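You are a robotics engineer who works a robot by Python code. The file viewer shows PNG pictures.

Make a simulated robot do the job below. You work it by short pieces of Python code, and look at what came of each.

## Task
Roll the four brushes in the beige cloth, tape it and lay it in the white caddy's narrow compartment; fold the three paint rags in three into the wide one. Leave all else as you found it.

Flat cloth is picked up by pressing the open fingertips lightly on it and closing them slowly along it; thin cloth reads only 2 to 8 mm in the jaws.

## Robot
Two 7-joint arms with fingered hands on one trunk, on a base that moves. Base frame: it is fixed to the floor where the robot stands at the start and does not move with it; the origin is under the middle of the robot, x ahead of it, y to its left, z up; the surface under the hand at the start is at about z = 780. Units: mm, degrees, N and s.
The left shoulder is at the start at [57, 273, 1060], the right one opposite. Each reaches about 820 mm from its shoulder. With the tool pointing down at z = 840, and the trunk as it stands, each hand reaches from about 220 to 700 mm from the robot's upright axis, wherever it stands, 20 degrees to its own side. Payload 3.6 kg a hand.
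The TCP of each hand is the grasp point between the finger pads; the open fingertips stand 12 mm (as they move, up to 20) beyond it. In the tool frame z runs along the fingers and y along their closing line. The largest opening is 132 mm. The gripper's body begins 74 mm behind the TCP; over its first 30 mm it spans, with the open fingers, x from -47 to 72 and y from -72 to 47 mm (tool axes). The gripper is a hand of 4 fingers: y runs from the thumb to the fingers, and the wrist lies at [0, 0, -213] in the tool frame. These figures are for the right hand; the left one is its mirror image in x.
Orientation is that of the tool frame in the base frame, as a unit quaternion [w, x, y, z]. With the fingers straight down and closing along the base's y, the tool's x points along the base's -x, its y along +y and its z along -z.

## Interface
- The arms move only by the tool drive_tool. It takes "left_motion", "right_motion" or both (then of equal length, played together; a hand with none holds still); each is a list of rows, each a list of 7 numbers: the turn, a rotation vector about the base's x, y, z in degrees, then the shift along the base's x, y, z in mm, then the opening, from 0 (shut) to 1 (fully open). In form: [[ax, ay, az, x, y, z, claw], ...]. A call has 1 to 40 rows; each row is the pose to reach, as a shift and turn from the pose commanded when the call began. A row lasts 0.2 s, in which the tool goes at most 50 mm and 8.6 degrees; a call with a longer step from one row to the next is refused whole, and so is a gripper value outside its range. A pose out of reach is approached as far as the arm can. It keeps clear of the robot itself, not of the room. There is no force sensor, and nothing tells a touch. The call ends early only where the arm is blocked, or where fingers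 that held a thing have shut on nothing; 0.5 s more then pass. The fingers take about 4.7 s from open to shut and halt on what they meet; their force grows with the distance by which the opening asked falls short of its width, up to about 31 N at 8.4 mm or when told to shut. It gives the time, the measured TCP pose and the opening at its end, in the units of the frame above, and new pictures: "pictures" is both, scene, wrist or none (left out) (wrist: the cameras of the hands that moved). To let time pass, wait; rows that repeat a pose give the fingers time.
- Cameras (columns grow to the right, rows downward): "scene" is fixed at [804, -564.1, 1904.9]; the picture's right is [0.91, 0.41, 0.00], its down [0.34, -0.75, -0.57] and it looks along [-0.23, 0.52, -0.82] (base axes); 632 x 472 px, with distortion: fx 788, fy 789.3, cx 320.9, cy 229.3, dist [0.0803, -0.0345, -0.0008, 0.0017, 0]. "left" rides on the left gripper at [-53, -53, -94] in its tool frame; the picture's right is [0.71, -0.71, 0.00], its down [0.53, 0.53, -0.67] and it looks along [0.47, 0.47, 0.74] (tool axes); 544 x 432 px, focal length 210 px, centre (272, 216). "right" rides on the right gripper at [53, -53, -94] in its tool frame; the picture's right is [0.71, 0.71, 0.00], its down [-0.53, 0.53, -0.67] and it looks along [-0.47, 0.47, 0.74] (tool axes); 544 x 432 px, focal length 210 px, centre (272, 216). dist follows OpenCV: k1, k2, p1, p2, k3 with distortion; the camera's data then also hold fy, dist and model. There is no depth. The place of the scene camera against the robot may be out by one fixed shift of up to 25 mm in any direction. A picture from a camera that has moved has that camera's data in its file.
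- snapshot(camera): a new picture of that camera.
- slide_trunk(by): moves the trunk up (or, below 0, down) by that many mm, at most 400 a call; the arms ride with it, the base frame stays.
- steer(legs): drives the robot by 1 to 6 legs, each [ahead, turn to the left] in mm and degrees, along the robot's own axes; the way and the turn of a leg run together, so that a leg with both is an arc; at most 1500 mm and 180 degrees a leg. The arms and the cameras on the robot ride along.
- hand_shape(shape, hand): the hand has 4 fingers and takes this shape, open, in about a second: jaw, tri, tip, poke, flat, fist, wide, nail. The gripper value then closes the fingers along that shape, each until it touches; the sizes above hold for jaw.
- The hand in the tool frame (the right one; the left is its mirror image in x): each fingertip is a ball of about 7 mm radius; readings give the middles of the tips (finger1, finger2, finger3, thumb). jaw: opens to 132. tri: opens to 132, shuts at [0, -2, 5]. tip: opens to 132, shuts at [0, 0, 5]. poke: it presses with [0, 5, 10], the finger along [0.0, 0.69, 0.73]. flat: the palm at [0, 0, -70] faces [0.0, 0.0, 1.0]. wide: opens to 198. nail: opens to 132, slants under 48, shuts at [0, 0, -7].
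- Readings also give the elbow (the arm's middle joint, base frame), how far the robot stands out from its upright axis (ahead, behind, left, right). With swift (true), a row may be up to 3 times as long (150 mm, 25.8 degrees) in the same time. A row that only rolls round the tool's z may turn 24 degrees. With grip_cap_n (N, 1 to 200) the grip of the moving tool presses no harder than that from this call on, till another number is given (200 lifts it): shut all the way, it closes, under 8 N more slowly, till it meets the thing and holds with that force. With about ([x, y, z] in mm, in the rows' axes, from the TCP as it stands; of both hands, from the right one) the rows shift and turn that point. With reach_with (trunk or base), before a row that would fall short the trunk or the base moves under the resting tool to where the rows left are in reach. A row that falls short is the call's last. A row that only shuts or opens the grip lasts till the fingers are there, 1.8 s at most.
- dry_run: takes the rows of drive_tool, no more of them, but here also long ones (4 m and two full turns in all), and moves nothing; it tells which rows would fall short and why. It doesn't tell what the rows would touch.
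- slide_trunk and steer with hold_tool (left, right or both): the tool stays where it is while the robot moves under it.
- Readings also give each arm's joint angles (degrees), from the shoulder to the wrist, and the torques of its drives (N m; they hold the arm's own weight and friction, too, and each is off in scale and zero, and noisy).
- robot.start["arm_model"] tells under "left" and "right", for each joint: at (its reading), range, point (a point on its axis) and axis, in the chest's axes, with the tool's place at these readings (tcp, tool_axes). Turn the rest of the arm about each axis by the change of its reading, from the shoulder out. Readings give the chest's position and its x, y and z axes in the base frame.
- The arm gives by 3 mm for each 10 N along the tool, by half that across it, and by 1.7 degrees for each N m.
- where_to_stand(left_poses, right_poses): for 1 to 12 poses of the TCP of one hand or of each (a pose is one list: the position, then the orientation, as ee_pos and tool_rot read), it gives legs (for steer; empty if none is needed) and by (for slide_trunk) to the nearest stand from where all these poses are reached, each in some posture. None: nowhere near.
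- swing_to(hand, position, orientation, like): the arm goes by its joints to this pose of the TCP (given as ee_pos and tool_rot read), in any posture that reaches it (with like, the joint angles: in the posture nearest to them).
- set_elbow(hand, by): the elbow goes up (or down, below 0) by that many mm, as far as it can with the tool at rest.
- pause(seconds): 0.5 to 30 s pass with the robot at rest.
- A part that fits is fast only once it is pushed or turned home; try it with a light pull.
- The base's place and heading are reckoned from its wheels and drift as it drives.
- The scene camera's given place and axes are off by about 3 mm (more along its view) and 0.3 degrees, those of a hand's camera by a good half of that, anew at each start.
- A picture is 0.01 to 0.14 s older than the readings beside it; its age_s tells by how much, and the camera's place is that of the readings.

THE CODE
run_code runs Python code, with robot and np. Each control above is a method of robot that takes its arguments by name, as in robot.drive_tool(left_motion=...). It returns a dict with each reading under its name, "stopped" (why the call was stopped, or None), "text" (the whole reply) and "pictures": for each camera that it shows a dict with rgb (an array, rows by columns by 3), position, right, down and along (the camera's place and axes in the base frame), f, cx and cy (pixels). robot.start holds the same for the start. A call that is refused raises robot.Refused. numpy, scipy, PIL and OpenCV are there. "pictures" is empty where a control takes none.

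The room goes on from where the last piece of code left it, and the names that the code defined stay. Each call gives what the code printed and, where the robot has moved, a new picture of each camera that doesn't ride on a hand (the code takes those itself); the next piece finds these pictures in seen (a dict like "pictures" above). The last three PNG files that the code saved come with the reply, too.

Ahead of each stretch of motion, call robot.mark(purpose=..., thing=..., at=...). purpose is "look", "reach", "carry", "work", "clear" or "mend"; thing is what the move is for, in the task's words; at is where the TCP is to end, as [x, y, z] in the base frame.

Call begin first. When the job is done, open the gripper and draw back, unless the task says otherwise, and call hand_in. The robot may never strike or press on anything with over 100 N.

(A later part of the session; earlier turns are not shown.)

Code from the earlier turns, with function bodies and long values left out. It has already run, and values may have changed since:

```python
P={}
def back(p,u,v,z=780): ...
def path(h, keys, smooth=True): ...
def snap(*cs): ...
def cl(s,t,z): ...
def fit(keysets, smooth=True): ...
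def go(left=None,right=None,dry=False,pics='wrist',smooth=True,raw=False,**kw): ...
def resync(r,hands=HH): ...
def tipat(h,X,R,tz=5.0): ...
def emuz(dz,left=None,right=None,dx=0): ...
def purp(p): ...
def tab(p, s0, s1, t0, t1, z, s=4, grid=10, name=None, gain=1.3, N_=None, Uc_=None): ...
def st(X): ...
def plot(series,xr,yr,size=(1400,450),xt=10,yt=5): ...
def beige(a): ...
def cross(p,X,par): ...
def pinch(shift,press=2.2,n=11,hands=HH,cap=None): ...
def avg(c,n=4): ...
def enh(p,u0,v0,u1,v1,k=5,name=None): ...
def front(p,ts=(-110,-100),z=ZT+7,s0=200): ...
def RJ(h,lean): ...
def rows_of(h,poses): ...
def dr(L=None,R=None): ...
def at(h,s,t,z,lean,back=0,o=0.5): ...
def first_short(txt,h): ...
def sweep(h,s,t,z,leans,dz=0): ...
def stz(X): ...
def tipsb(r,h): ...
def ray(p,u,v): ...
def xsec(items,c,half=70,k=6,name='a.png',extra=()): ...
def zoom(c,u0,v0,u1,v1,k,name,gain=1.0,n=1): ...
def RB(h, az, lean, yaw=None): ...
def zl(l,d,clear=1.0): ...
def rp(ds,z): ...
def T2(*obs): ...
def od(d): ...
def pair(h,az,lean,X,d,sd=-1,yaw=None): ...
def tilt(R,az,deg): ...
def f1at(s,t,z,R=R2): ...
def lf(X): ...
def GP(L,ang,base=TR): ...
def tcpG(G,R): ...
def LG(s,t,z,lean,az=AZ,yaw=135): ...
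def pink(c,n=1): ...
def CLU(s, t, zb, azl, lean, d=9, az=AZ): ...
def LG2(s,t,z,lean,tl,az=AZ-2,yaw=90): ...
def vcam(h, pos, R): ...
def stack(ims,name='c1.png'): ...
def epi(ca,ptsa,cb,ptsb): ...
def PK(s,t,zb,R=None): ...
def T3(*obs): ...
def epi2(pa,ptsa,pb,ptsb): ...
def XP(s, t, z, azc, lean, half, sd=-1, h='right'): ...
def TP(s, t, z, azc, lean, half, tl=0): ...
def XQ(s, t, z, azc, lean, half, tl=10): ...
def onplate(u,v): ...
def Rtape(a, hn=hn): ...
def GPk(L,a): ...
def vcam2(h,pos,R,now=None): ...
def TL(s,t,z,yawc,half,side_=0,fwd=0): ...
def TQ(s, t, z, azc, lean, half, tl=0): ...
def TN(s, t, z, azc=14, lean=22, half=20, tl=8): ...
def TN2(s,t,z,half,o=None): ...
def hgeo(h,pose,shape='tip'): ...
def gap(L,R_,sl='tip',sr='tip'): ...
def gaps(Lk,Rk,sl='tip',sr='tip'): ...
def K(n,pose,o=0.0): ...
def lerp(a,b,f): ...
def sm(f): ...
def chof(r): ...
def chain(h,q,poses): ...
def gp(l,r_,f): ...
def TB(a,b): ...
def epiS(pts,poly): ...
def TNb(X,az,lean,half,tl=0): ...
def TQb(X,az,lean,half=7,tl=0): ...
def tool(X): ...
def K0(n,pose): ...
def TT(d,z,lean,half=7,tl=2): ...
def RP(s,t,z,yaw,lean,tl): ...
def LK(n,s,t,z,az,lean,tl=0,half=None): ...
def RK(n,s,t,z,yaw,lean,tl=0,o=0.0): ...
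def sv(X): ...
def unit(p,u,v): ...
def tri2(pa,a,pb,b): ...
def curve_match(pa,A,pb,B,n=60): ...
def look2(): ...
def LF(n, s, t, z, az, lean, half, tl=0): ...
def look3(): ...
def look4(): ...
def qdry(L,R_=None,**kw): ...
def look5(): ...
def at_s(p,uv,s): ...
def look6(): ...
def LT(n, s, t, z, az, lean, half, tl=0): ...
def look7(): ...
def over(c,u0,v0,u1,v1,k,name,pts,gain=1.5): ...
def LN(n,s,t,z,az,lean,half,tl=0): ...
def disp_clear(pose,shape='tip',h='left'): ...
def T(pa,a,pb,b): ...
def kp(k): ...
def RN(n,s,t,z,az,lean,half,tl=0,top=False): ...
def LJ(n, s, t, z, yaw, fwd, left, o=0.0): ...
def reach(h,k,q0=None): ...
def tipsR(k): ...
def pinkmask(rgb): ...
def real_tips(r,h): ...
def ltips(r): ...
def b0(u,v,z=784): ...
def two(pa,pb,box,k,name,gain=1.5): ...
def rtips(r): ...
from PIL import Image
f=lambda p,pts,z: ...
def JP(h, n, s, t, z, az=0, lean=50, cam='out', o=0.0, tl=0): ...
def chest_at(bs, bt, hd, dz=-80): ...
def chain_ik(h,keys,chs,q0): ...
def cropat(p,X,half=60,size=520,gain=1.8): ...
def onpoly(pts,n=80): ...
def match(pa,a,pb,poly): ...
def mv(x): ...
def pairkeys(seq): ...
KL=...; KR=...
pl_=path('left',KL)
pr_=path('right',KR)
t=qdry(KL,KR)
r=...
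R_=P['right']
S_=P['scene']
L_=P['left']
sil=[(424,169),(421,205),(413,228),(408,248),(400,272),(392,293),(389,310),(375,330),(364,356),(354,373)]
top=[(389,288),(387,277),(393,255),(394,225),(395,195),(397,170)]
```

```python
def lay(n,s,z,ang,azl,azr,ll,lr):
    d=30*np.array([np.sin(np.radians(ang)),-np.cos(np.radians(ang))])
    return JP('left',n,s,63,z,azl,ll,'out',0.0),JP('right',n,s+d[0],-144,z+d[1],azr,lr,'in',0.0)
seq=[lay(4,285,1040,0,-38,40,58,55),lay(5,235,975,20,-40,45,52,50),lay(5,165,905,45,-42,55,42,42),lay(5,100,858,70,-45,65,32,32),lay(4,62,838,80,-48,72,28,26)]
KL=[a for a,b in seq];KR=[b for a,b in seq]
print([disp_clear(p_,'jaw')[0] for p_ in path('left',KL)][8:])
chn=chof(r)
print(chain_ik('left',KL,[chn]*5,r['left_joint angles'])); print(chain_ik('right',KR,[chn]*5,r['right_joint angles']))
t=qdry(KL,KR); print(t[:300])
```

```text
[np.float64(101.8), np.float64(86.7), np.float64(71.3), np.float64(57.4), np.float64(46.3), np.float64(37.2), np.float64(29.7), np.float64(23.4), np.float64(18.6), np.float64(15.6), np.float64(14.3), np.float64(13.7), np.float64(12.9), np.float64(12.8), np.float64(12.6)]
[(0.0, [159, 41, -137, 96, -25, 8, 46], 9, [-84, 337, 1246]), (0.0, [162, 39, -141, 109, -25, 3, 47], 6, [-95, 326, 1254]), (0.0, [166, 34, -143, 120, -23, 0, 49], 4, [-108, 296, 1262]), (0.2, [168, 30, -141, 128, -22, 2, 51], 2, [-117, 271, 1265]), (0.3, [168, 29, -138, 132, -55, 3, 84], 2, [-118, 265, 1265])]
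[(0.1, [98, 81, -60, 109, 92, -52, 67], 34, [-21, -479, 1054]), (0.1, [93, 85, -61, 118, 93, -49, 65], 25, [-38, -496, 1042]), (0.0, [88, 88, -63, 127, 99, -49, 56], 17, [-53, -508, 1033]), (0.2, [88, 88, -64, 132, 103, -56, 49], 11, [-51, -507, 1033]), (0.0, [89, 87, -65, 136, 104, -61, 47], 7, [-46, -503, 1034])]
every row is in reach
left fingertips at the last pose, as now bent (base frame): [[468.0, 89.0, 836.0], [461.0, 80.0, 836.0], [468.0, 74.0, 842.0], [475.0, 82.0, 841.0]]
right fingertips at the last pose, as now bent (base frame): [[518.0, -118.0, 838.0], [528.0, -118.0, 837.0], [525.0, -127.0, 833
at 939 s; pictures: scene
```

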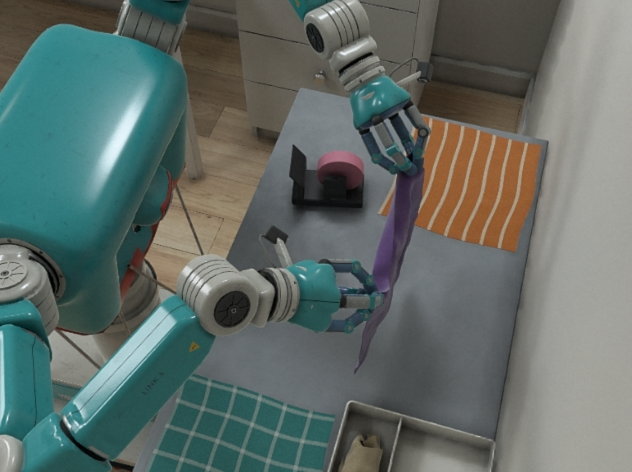

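```python
def lay(n,s,z,ang,azl,azr,ll,lr):
    d=30*np.array([np.sin(np.radians(ang)),-np.cos(np.radians(ang))])
    return JP('left',n,s,58,z,azl,ll,'out',0.0),JP('right',n,s+d[0],-149,z+d[1],azr,lr,'in',0.0)
seq=[lay(4,285,1040,0,-38,40,58,55),lay(5,238,975,15,-38,45,50,50),lay(5,168,908,45,-38,55,38,42),lay(5,102,860,70,-36,65,26,32),lay(4,62,840,80,-34,72,20,26)]
KL=[a for a,b in seq];KR=[b for a,b in seq]
print(min(disp_clear(p_,'jaw')[0] for p_ in path('left',KL)))
t=qdry(KL,KR); print(t[:60])
if t.startswith('every'):
    robot.mark(purpose='carry',thing='lay the purple rag out flat',at=[float(x) for x in KL[-1][1]])
    r=go(KL[:2],KR[:2],pics='none')
    snap(); PM1=dict(P)
    r=go(KL[2:],KR[2:],pics='none')
    snap()
    Image.fromarray(np.clip(PM1['left']['rgb']*1.3,0,255).astype('uint8')).resize((1088,864),Image.LANCZOS).save('L.png')
    Image.fromarray(np.clip(P['right']['rgb']*1.5,0,255).astype('uint8')).resize((1088,864),Image.LANCZOS).save('R.png')
    zoom('scene',210,220,450,420,5,'Sz.png',1.7,3)
```

```text
25.5
every row is in reach
left fingertips at the last pose, as n
t 941.7 stopped None
left pos [641.6  97.5 977.4] d [ 0.8  0.  -0.8] rot err [-0.2  0.1  0. ] w 10.5 q [ 163.   37. -141.  106.  -23.    6.   49.] tq [9.7, 2.67, 1.84, -4.79, 0.12, -0.56, 0.17]
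   tips [[-7.4, -0.6, 3.6], [-0.3, 8.6, 3.2], [8.3, -0.2, 3.6], [0.3, -6.9, 3.4]]
right pos [ 672.3 -111.7  948.7] d [-0.2  0.7 -0.5] rot err [-0.   0.2 -0.2] w 10.9 q [ 94.  86. -62. 118.  94. -49.  65.] tq [12.06, 5.4, 3.85, -1.66, -0.01, 0.45, 0.03]
   tips [[6.5, -0.1, 2.3], [0.0, 7.5, 3.7], [-7.0, 0.2, 3.2], [-0.1, -4.6, 1.1]]
t 945.3 stopped None
left pos [467.6  76.6 844.7] d [-0. -0.  0.] rot err [-0.2 -0.  -0.2] w 10.5 q [ 169.   26. -134.  125.  -32.   17.   79.] tq [7.19, 5.41, 0.5, -3.69, 0.11, -0.07, 0.13]
   tips [[-9.0, 0.9, 3.5], [-0.3, 8.6, 3.2], [8.5, -0.7, 4.6], [0.0, -6.1, 2.1]]
right pos [ 521.1 -128.8  840. ] d [-0.  -0.1  0.7] rot err [0.2 0.2 0.2] w 10.9 q [ 88.  88. -64. 136. 106. -62.  45.] tq [9.23, 5.28, 2.83, -1.36, 0.03, 0.25, 0.04]
   tips [[4.9, 0.2, 1.4], [0.0, 7.5, 3.7], [-7.0, 0.2, 3.2], [-0.1, -4.6, 1.1]]
at 946 s; pictures: scene, L.png, R.png, Sz.png
```

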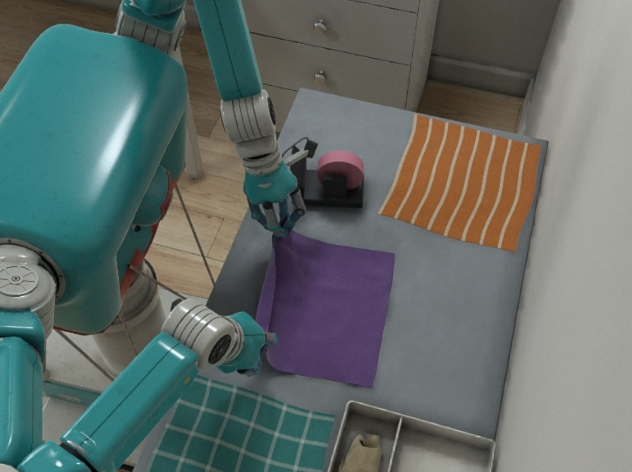

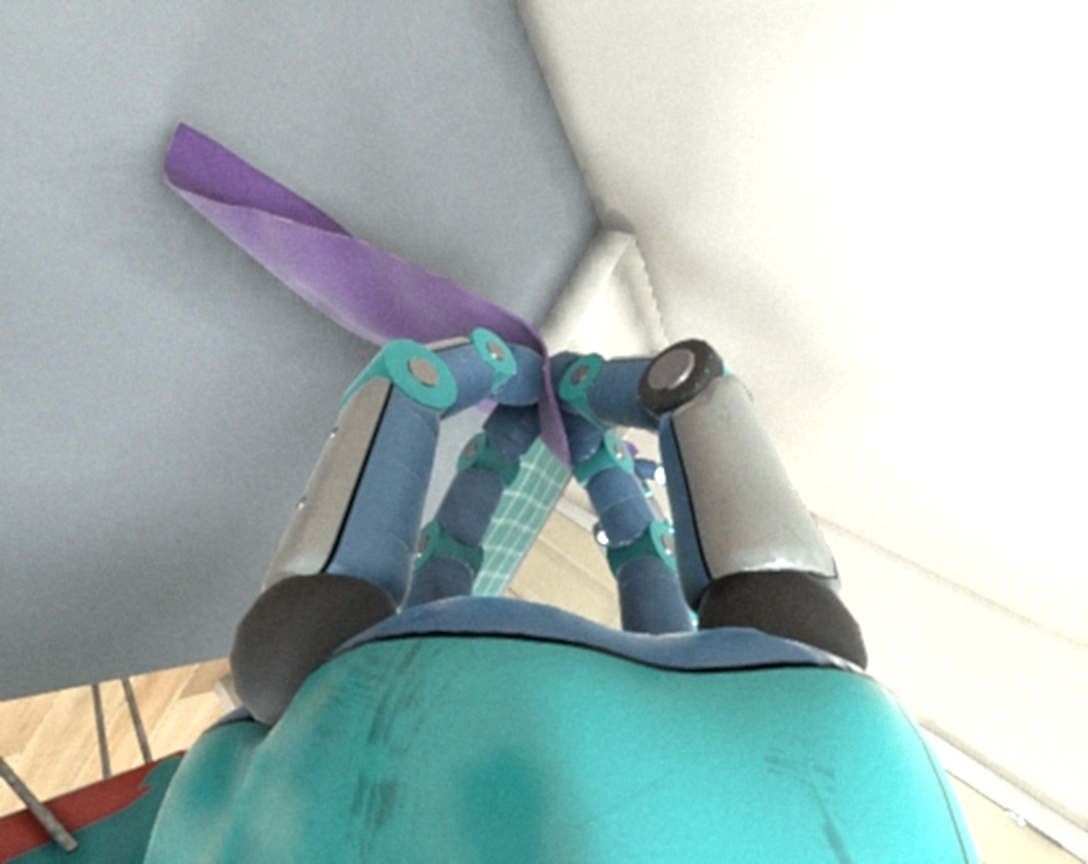

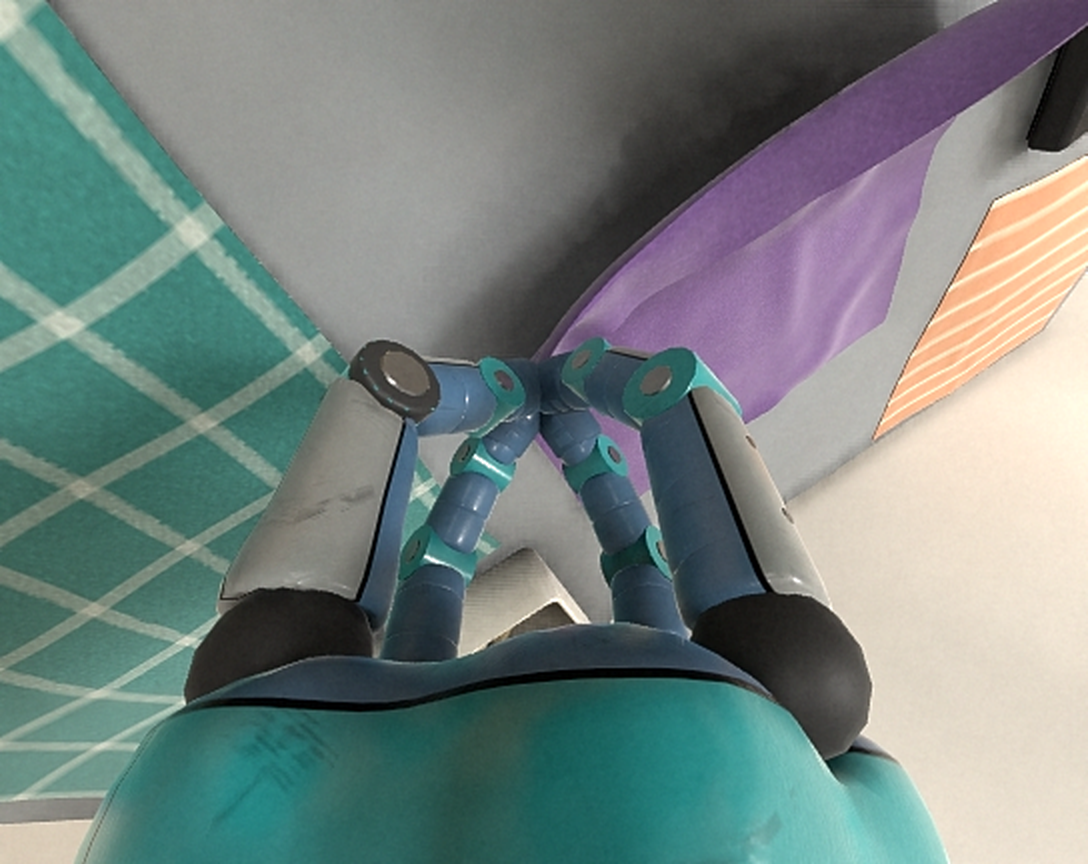

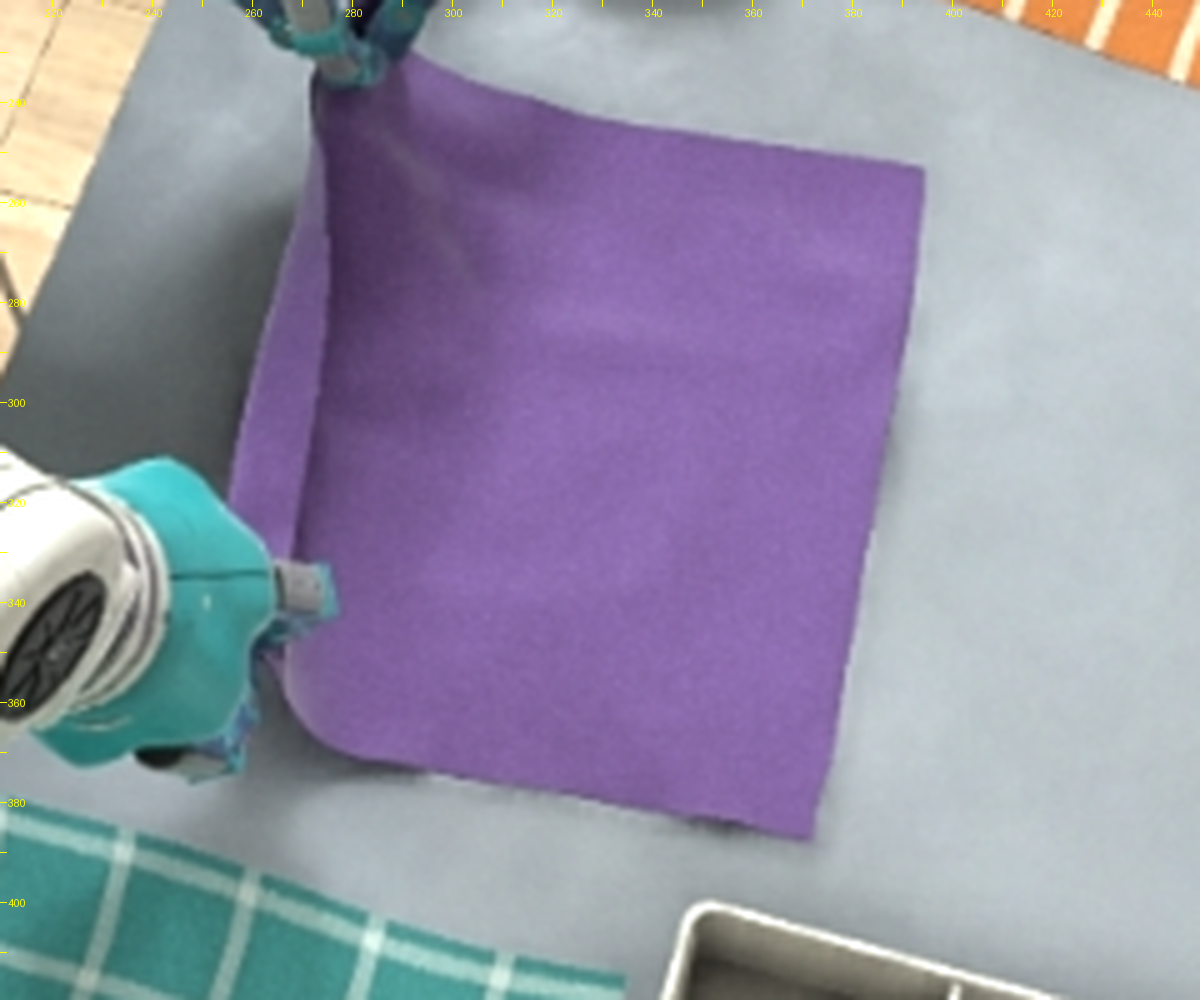

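```python
S_=P['scene'];R_=P['right'];L_=P['left']
ff=lambda p,pts,z:[tuple(np.round(sv(back(p,u,v,z))[:2]).astype(int).tolist()) for u,v in pts]
print('purple',ff(S_,((394.3,253),(371.7,387.3),(325,243),(290,373)),784.5))
print('green',ff(S_,((334.5,414.5),(186,372)),784.5),'orange',ff(S_,((377.5,213),(515,251),(541,145),(416,113)),784.5))
print('mid-way profile',ff(PM1['left'],((91,61),(82,80)),784.5))
Image.fromarray(np.clip(P['left']['rgb']*1.3,0,255).astype('uint8')).resize((1088,864),Image.LANCZOS).save('L.png')
```

```text
purple [(246, 107), (272, -138), (128, 92), (147, -153)]
green [(231, -196), (-6, -199)] orange [(197, 180), (439, 172), (446, 420), (206, 431)]
mid-way profile [(266, 104), (248, 102)]
at 946 s; pictures: L.png
```

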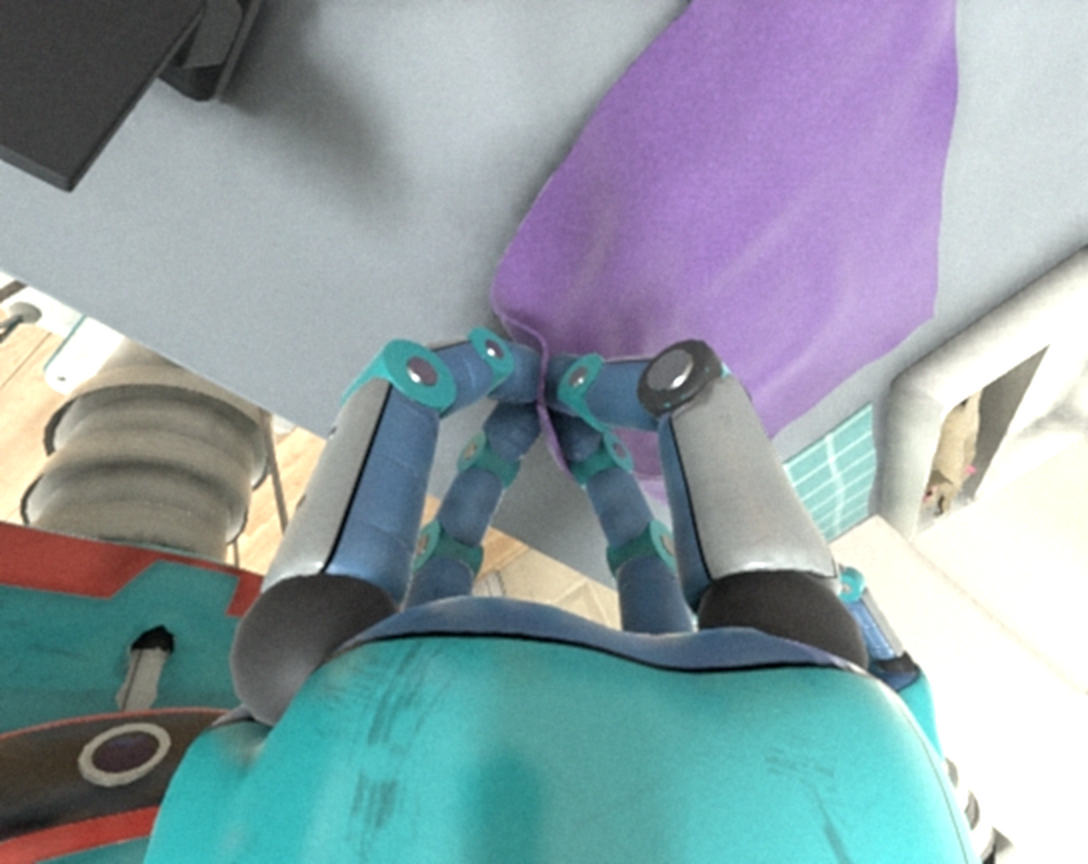

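```python
KL=[JP('left',5,42,56,818,-32,16,'out',0.0)]
KR=[JP('right',5,50,-152,814,75,18,'in',0.0)]
KL2=[JP('left',3,36,57,822,-32,16,'out',0.22),JP('left',2,26,58,845,-32,14,'out',0.3),JP('left',3,30,50,905,-32,14,'out',0.3)]
KR2=[JP('right',3,44,-154,818,75,18,'in',0.22),JP('right',2,30,-162,842,75,14,'in',0.3),JP('right',3,40,-175,905,75,14,'in',0.3)]
print(min(disp_clear(p_,'jaw')[0] for p_ in path('left',KL+KL2)))
t=qdry(KL+KL2,KR+KR2); print(t[:300])
if t.startswith('every'):
    r=go(KL,KR,pics='none')
    robot.mark(purpose='clear',thing='the purple rag',at=[float(x) for x in KL2[-1][1]])
    r=go(KL2,KR2,pics='none')
    snap()
    Image.fromarray(np.clip(P['left']['rgb']*1.3,0,255).astype('uint8')).resize((1088,864),Image.LANCZOS).save('L.png')
    Image.fromarray(np.clip(P['right']['rgb']*1.5,0,255).astype('uint8')).resize((1088,864),Image.LANCZOS).save('R.png')
    zoom('scene',190,210,430,410,5,'Sz.png',1.7,3)
```

```text
23.8
every row is in reach
left fingertips at the last pose, as now bent (base frame): [[435.0, 73.0, 905.0], [431.0, 62.0, 905.0], [441.0, 57.0, 907.0], [443.0, 67.0, 908.0]]
right fingertips at the last pose, as now bent (base frame): [[470.0, -154.0, 909.0], [480.0, -154.0, 909.0], [478.0, -164.0, 906
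t 947.1 stopped None
left pos [448.   71.9 822.9] d [-0.3 -0.3  0.1] rot err [ 0.   0.1 -0.1] w 10.5 q [ 167.   24. -130.  126.  -39.   20.   90.] tq [7.01, 4.73, 0.58, -3.47, 0.14, -0.06, 0.13]
   tips [[-9.0, 0.9, 3.5], [-0.3, 8.6, 3.2], [8.5, -0.7, 4.6], [0.0, -6.1, 2.1]]
right pos [ 480.4 -135.6  819.1] d [-0.   0.1  0.3] rot err [-0.1 -0.  -0.2] w 10.9 q [ 90.  85. -65. 142. 103. -68.  52.] tq [9.29, 3.55, 3.09, -1.3, 0.02, 0.21, -0.03]
   tips [[4.9, 0.2, 1.4], [0.0, 7.5, 3.7], [-7.0, 0.2, 3.2], [-0.1, -4.6, 1.1]]
t 949.8 stopped None
left pos [437.   64.5 908.5] d [-0.1 -0.4 -1.4] rot err [-0.1 -0.2  0.2] w 38.6 q [ 158.   41. -109.  120.  -49.   49.  100.] tq [7.56, 3.12, 2.13, -3.51, -0.05, -0.11, 0.18]
   tips [[-27.3, 0.2, 4.8], [0.4, 26.6, 5.2], [26.7, 0.6, 5.1], [-0.1, -25.9, 3.7]]
right pos [ 473.2 -159.2  910. ] d [0.1 0.1 0.1] rot err [ 0.   0.3 -0.2] w 40.2 q [100.  88. -55. 136. 122. -84.  48.] tq [8.69, 3.28, 2.41, -2.24, 0.01, 0.17, 0.07]
   tips [[26.1, 0.2, 5.5], [-0.6, 27.1, 5.4], [-24.9, -0.4, 4.5], [-0.2, -25.6, 5.1]]
at 950 s; pictures: scene, L.png, R.png, Sz.png
```

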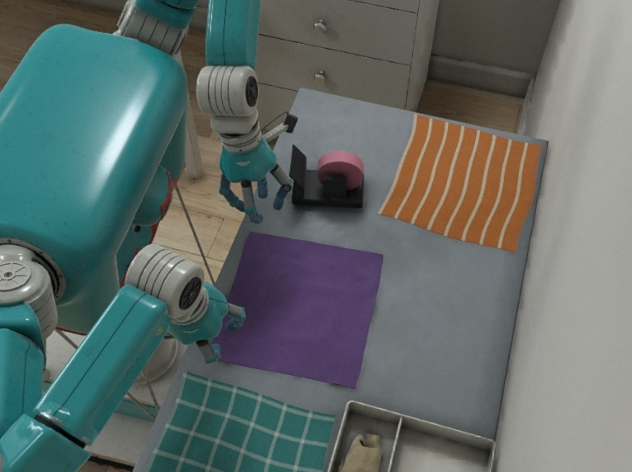

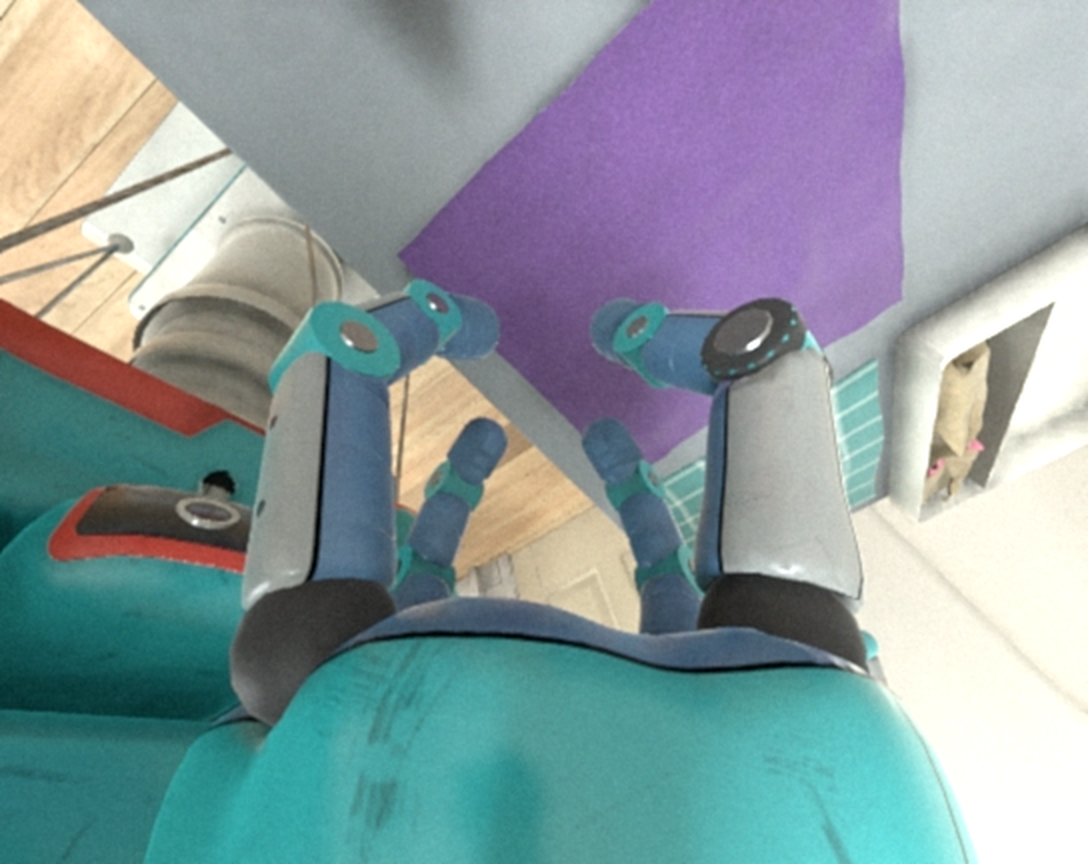

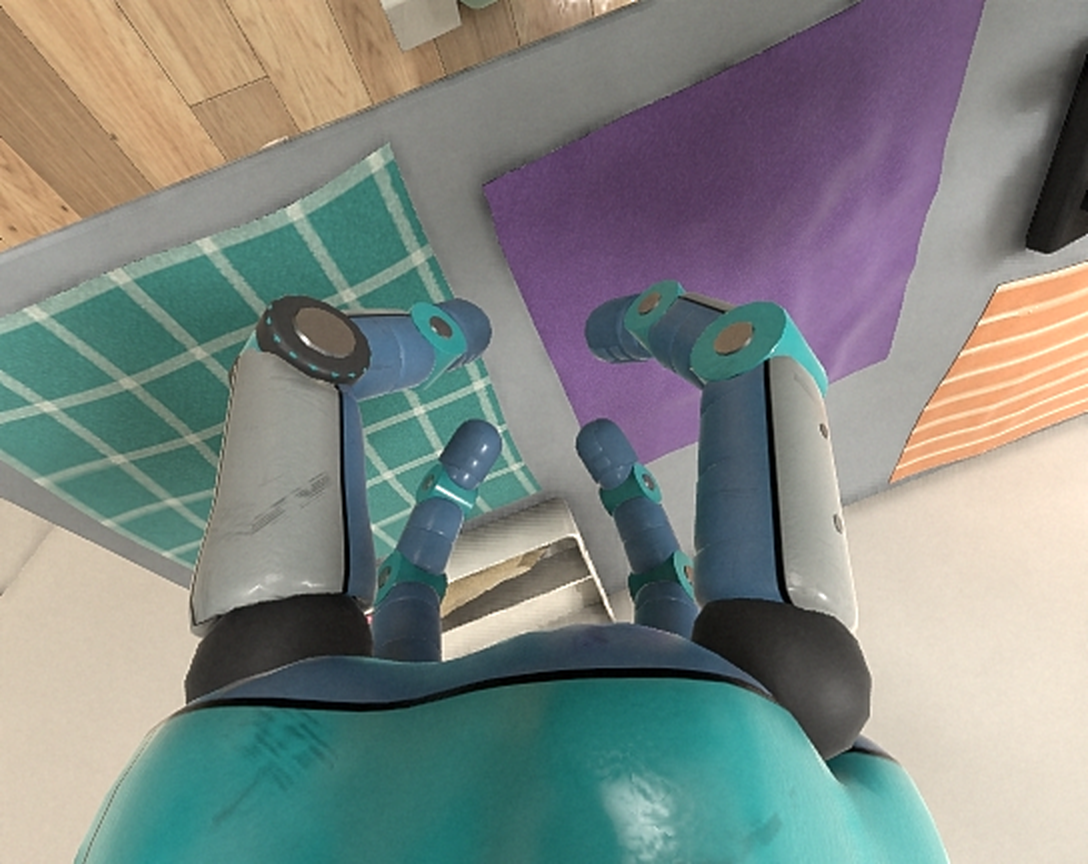

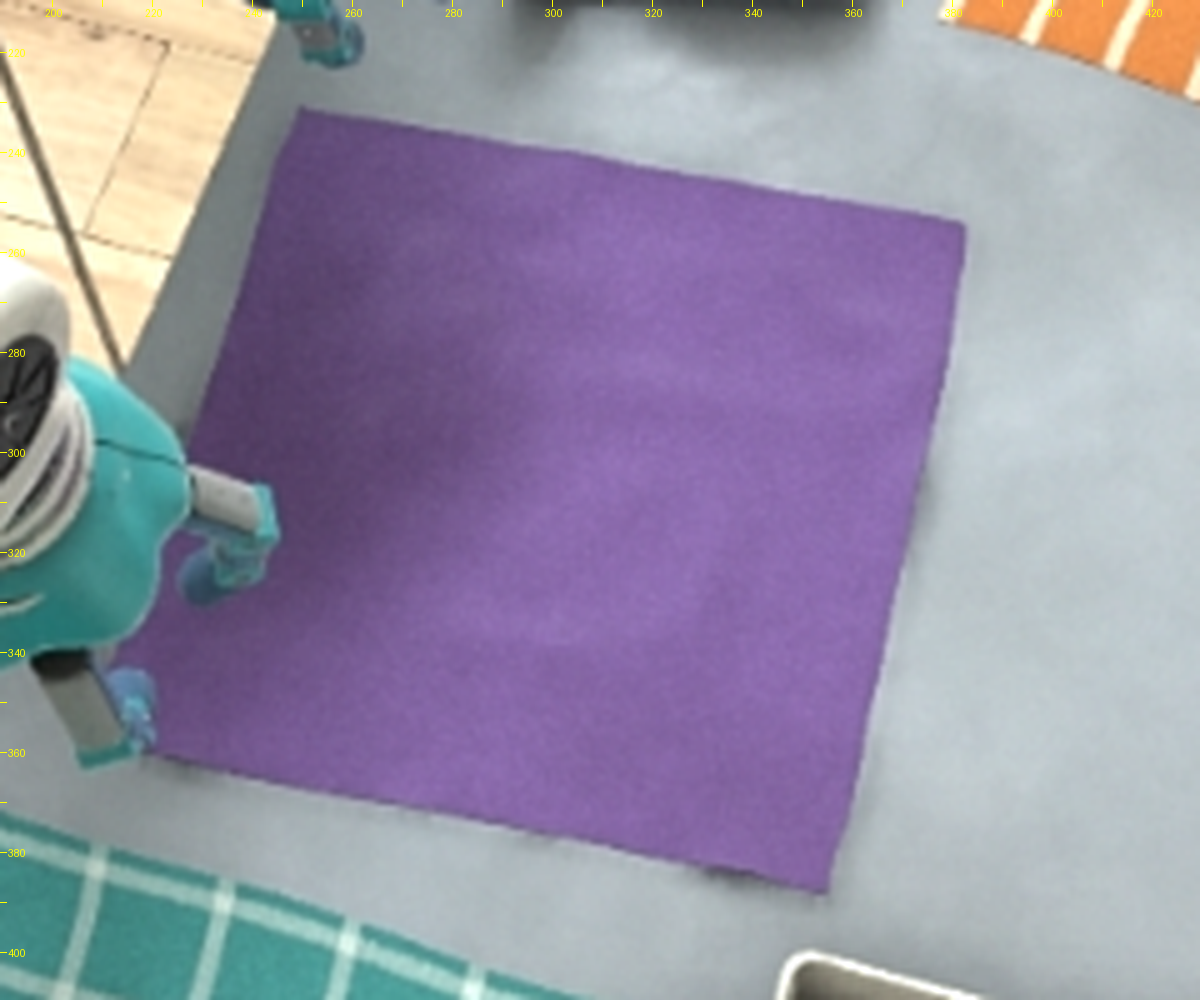

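```python
S_=P['scene'];R_=P['right'];L_=P['left']
print('purple',ff(S_,((382.5,254.5),(355,388),(249.5,231)),784.5),ff(R_,((241.5,92.5),),783.5),'green R',ff(R_,((195,71),(100,125),(0,160)),783.5),'edge',ff(R_,((0,126),(150,69),(320,0)),782.5))
qM=[73,33,-118,129,-5,-89,-11]
def scan(bs,bt,hd,dz,tc=-310):
    c=chest_at(bs,bt,hd,dz); out=[]
    for h,sg in (('left',1),('right',-1)):
        ks=[JP(h,1,-38,tc+sg*107,785,-sg*20,48,'out')]
        o1=chain_ik(h,ks,[c],qM)[0]
        seq=[(100,1040,55),(260,1040,55),(415,1035,55),(335,945,55),(435,870,55),(340,835,55)]
        o2=chain_ik(h,[JP(h,1,s,-326+sg*107,z,-sg*15,l,'out') for s,z,l in seq],[c]*6,o1[1])
        out.append((o1[0],o1[2],max(o[0] for o in o2),min(o[2] for o in o2),o2[4][1]))
    o3=chain_ik('left',[JP('left',1,235,215,790,35,30,'out')],[c],[100,40,-90,60,100,-60,-60])[0]
    return out,o3[0]
for st_ in ((-330,-300,0),(-350,-300,0),(-370,-300,0)):
    for dz in (60,100,140):
        print(st_,dz,scan(*st_,dz))
```

```text
purple [(228, 98), (249, -147), (-4, 77)] [(13, -167)] green R [(-13, -198), (-1, -291), (-3, -381)] edge [(-24, -357), (-24, -230), (-27, -86)]
(-330, -300, 0) 60 ([(8.2, 2, 0.3, 2, [104, 12, -145, 47, 72, -7, -42]), (18.2, 2, 9.1, 2, [102, 23, -135, 53, 53, -9, -37])], 0.1)
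(-330, -300, 0) 100 ([(0.0, 4, 0.2, 3, [94, 8, -143, 36, 88, -7, -62]), (0.0, 2, 8.8, 2, [93, 18, -136, 44, 54, -6, -37])], 0.1)
(-330, -300, 0) 140 ([(0.2, 12, 66.3, 2, [75, 3, -98, 11, 89, -15, -113]), (0.2, 10, 2.4, 2, [82, 12, -132, 29, 96, -5, -85])], 0.0)
(-350, -300, 0) 60 ([(0.2, 2, 0.1, 2, [96, 13, -129, 33, 103, -14, -90]), (12.0, 2, 0.1, 2, [98, 20, -134, 42, 98, -8, -83])], 0.0)
(-350, -300, 0) 100 ([(0.1, 6, 69.0, 2, [81, 4, -98, 11, 96, -19, -119]), (0.1, 4, 0.2, 2, [85, 16, -119, 28, 104, -12, -105])], 0.0)
(-350, -300, 0) 140 ([(0.1, 14, 49.2, 2, [75, 2, -98, 10, 94, -15, -118]), (0.1, 12, 61.1, 2, [73, 6, -87, 8, 101, -16, -138])], 0.2)
(-370, -300, 0) 60 ([(0.2, 2, 9.6, 3, [86, 8, -93, 14, 93, -22, -118]), (3.0, 2, 0.2, 2, [88, 16, -108, 22, 110, -18, -122])], 0.2)
(-370, -300, 0) 100 ([(0.0, 8, 24.0, 11, [81, 7, -100, 16, 92, -17, -112]), (0.0, 6, 13.8, 6, [78, 11, -89, 14, 97, -19, -130])], 0.0)
(-370, -300, 0) 140 ([(0.1, 16, 40.6, 12, [75, 5, -102, 14, 90, -14, -110]), (0.1, 14, 29.7, 7, [73, 8, -89, 12, -85, 15, 50])], 0.1)
at 950 s; pictures: none, as the robot has not moved
```

```python
print('leg foot?',ff(R_,((138,71),),0), 'base corner',ff(R_,((202,25),),100))
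zoom('right',90,40,200,100,8,'Rz.png',1.3,3)
print('thing in L pic',ff(PM1['left'],((108,343),(116,350)),0))
print(r['text'][-420:])
```

```text
leg foot? [(12, -450)] base corner [(-40, -177)]
thing in L pic [(-904, -782), (-982, -868)]
right_elbow: [415.2, -490.0, 1066.0]
left joints allow a turn about the tool's z of: [290.0, -90.0]
right joints allow a turn about the tool's z of: [130.0, -230.0]
trunk travel left (down, up): [-226.0, 450.0]
robot x, y, heading: [116.0, 1.5, 9.7]
stands out: [380.0, 250.0, 360.0, 600.0]
chest position: [146.3, 10.6, 948.8]
chest axes: [[0.9728, 0.1666, -0.1611], [-0.1688, 0.9857, 0.0001], [0.1588, 0.0271, 0.9869]]
at 950 s; pictures: Rz.png
```

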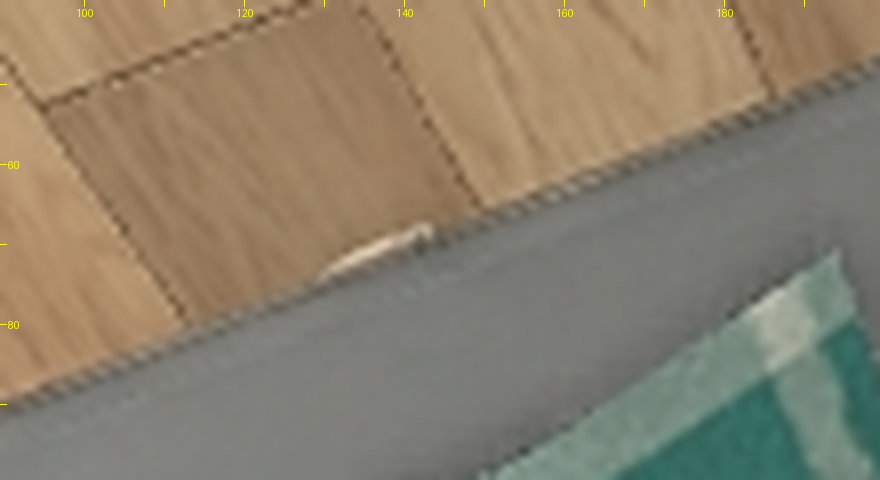

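```python
PB=dict(P)
d=np.array([-345+297.2,-300-23.5]); hdg=np.degrees(np.arctan2(d[1],d[0])); print(hdg,np.linalg.norm(d))
robot.mark(purpose='reach',thing='the green rag',at=[float(x) for x in cl(40,-216,800)])
r=robot.slide_trunk(by=210); print(r['stopped'],r['trunk travel left (down, up)'],r['chest position'])
r=robot.steer(legs=[[0,float(hdg-3.3)],[float(np.linalg.norm(d)),0],[0,float(-hdg)]])
print(r['text'])
resync(r)
snap()
Image.fromarray(np.clip(P['left']['rgb']*1.3,0,255).astype('uint8')).resize((1088,864),Image.LANCZOS).save('L.png')
Image.fromarray(np.clip(P['right']['rgb']*1.5,0,255).astype('uint8')).resize((1088,864),Image.LANCZOS).save('R.png')
```

```text
-98.40514377069674 327.0123697966179
None [-436.0, 240.0] [118.9, 5.8, 1159.4]
t: 964.0
left_ee_pos: [431.1, -307.5, 1118.8]
left_tool_rot: [-0.015, 0.786, -0.606, 0.123]
left_width: 38.6
left_shape: jaw
left_fingertips: [[-27.3, 0.2, 4.8], [0.4, 26.6, 5.2], [26.7, 0.6, 5.1], [-0.1, -25.9, 3.7]]
left_joint angles: [136.7, 41.3, -97.2, 115.9, -59.6, 58.5, 102.5]
left_joint torques: [9.55, 4.21, 3.47, -3.12, -0.03, -0.12, 0.11]
left_elbow: [324.0, -14.1, 1421.9]
right_ee_pos: [449.5, -532.7, 1119.5]
right_tool_rot: [-0.035, 0.48, 0.869, 0.115]
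right_width: 40.2
right_shape: jaw
right_fingertips: [[26.1, 0.2, 5.5], [-0.6, 27.1, 5.4], [-24.9, -0.4, 4.5], [-0.2, -25.6, 5.1]]
right_joint angles: [78.5, 76.6, -40.8, 129.7, 115.3, -92.5, 49.2]
right_joint torques: [10.8, 4.5, 3.04, -1.53, 0.01, 0.13, 0.06]
right_elbow: [371.0, -849.0, 1235.1]
trunk travel left (down, up): [-436.0, 239.0]
robot x, y, heading: [102.6, -340.4, 5.4]
stands out: [380.0, 250.0, 380.0, 600.0]
chest position: [108.1, -341.3, 1159.1]
chest axes: [[0.9956, 0.0902, -0.026], [-0.0903, 0.9959, 0.0001], [0.0259, 0.0023, 0.9997]]
at 964 s; pictures: scene, L.png, R.png
```

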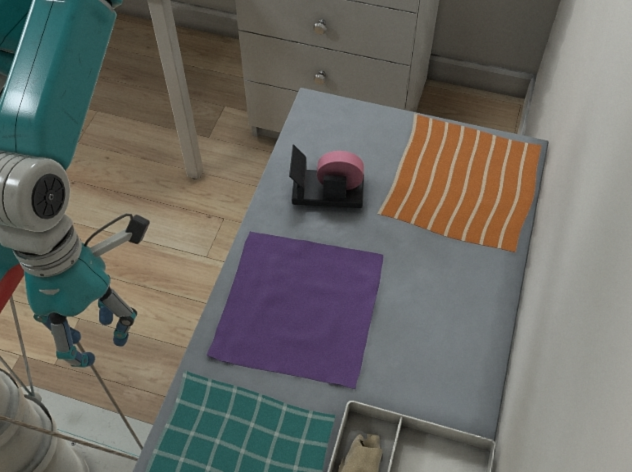

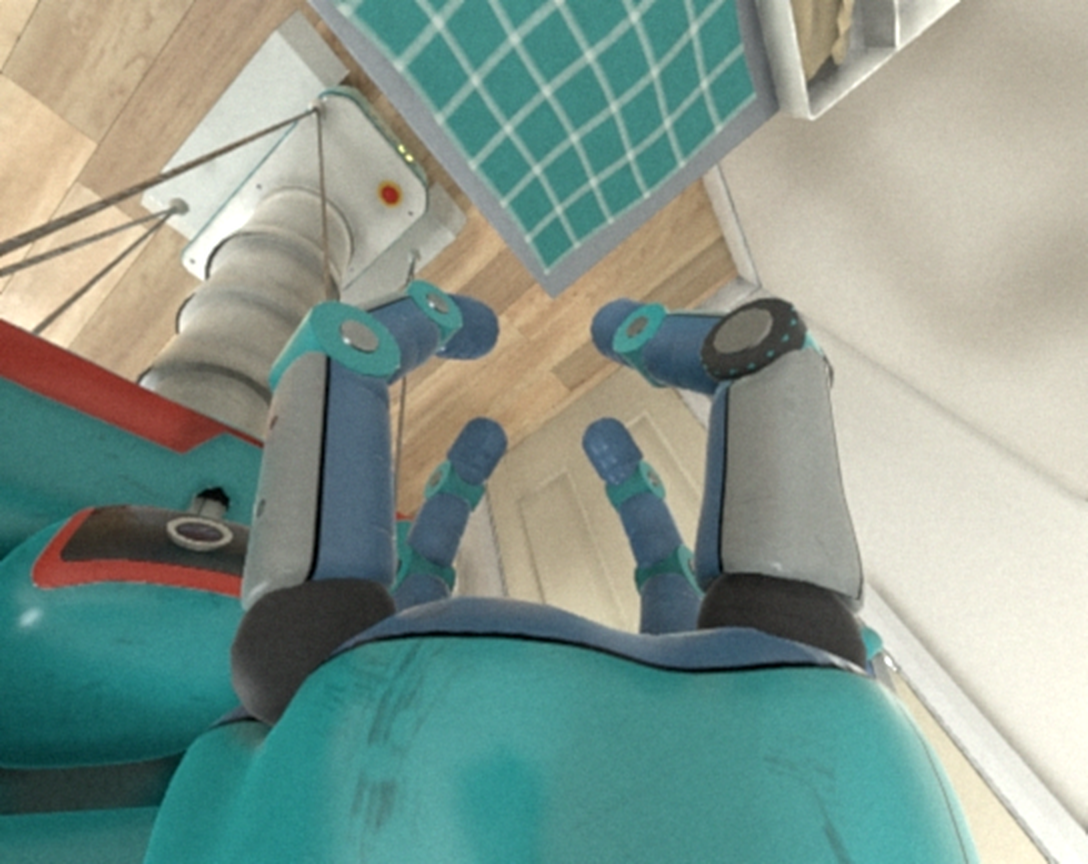

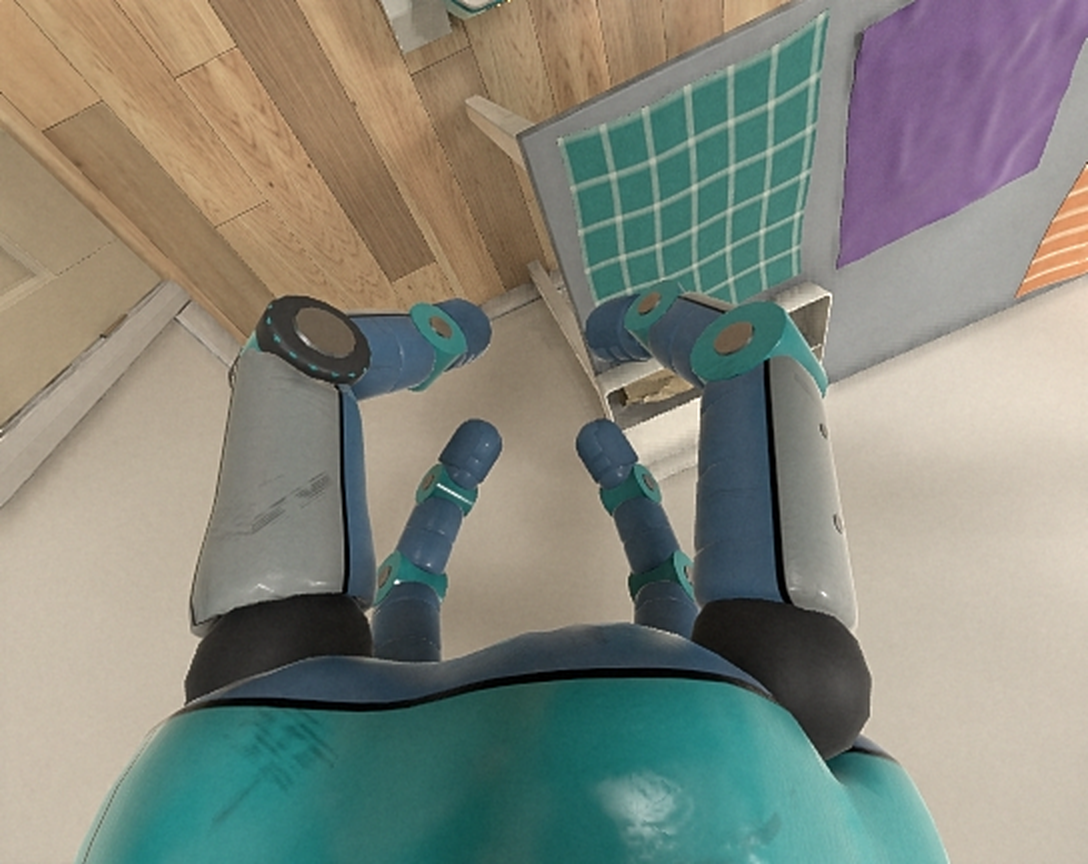

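```python
S_=P['scene'];R_=P['right'];L_=P['left']
zoom('right',250,0,544,170,4,'Rz.png',1.6,4)
zoom('left',140,0,420,160,4,'Lz.png',1.3,4)
zoom('scene',130,220,400,472,4,'Sz.png',1.5,6)
print(sv(np.array([102.6,-340.4,0])))
```

```text
(-348.7, -314.8, 0.0)
at 964 s; pictures: Rz.png, Lz.png, Sz.png
```

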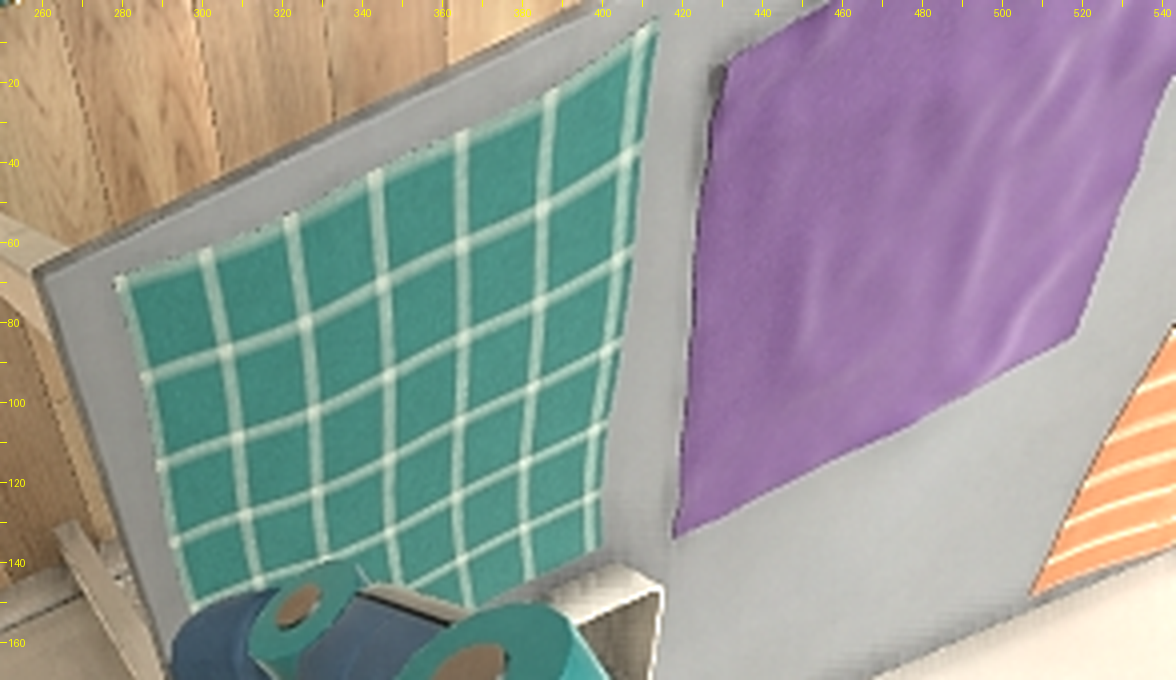

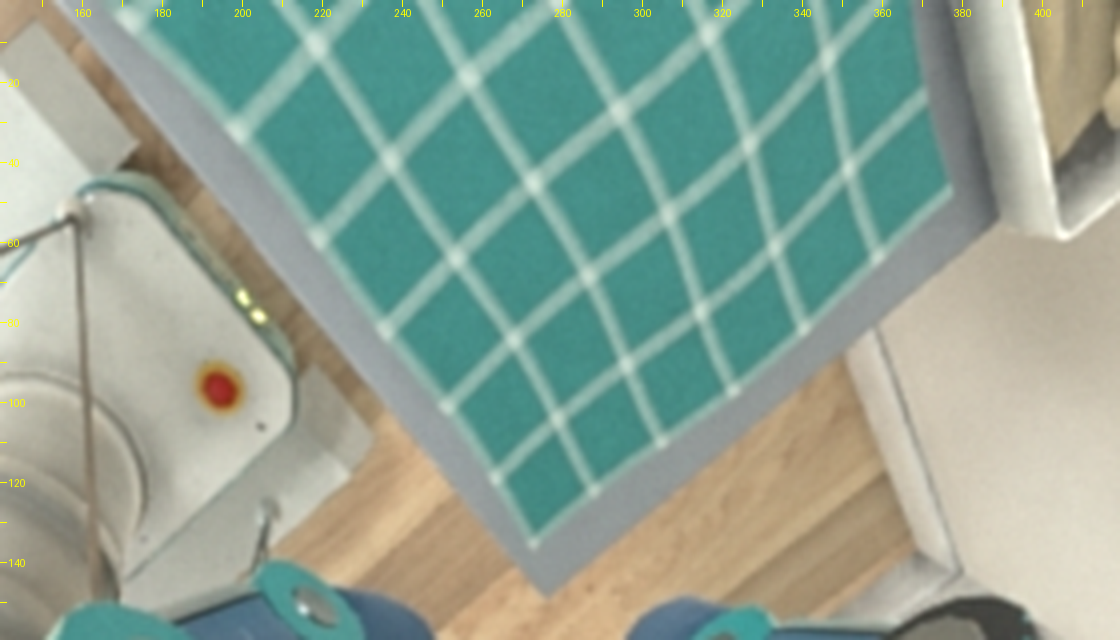

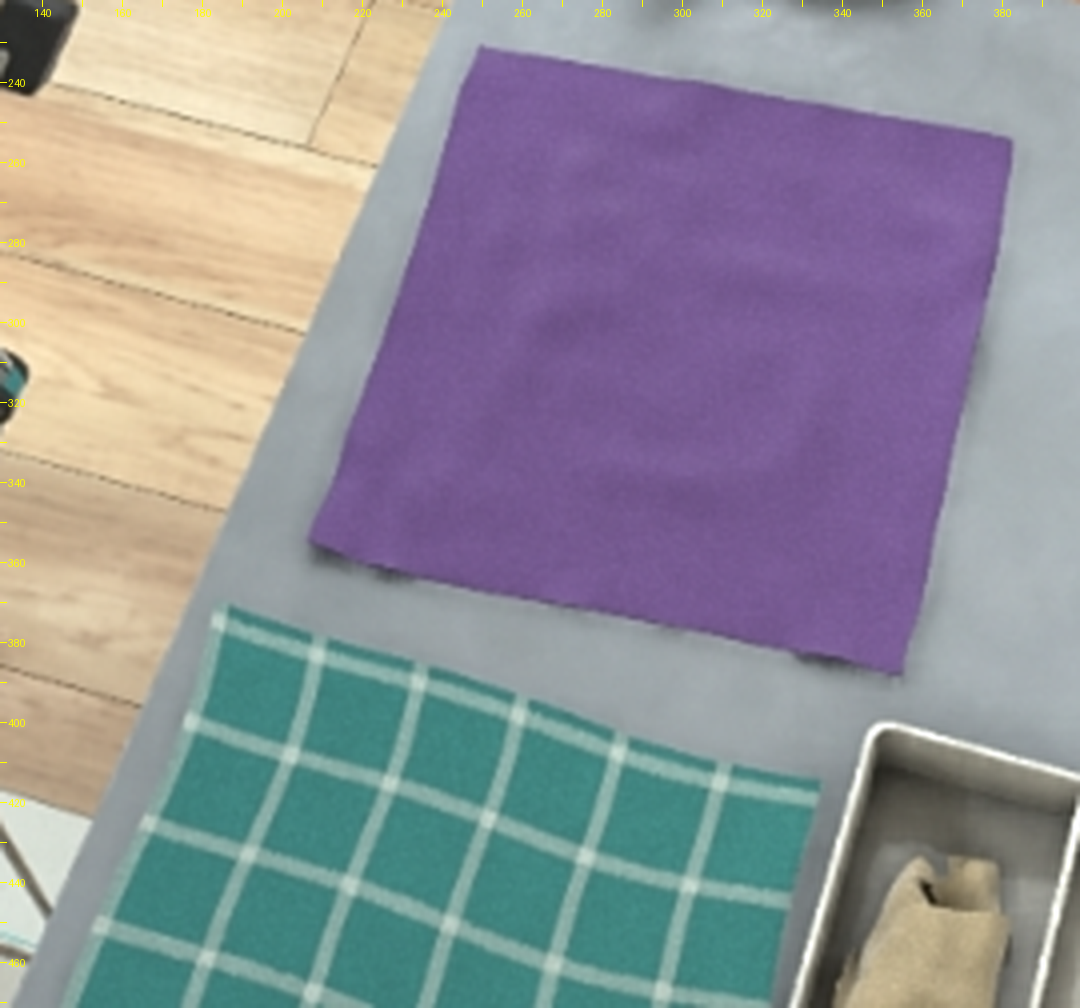

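```python
pairs=[((414,3.5),(184.7,370.5)),((418,134.5),(355,388.3)),((519,83),(382.5,254.5)),((399.5,136.5),(334.3,414.5)),((507,148.5),(515,251)),
       ((385,52),(202.5,408)),((384,75),(227,415)),((382.5,96),(251.5,424)),((365,60.5),(191,433)),((364.7,83),(217,441)),((364.5,104),(242,450)),((364,123.5),(267.5,460))]
A=np.array([sv(back(R_,*a,783.5))[:2] for a,b in pairs]); B=np.array([sv(back(S_,*b,784.5))[:2] for a,b in pairs])
print(np.round(np.c_[B,A-B],1))
print('R: corner table',ff(R_,((260.5,68),(330,33.5),(395,2)),782.5),'green NR',ff(R_,((278,69),),783.5))
print('L: corner table',ff(L_,((276,149),(215,73),(155,0),(389,54)),783),'green NR, FR',ff(L_,((273,136.5),(377.5,47.5)),784.5))
print('scene edge',ff(S_,((239,221),(206,302),(165,396),(137,460)),783.5))
```

```text
[[  -9.4 -197.    -3.5   -6.6]
 [ 248.7 -147.5   -0.5   -6.7]
 [ 227.5   98.5    0.9   -3.5]
 [ 230.5 -196.4   -0.2   -8.5]
 [ 439.3  171.9    0.6   -9.5]
 [  39.6 -244.9   -2.4   -7.4]
 [  78.5 -244.3   -3.2   -8.2]
 [ 118.  -246.6   -3.7   -7.4]
 [  38.1 -285.3   -2.2   -6.2]
 [  78.9 -285.2   -5.2   -7.7]
 [ 118.3 -286.9   -4.4   -7.3]
 [ 158.4 -289.7   -2.3   -6.6]]
R: corner table [(-24, -479), (-26, -352), (-26, -238)] green NR [(-12, -451)]
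L: corner table [(-18, -476), (-18, -297), (-20, -192), (253, -475)] green NR, FR [(-7, -448), (235, -449)]
scene edge [(-30, 92), (-24, -75), (-22, -244), (-20, -344)]
at 964 s; pictures: none, as the robot has not moved
```

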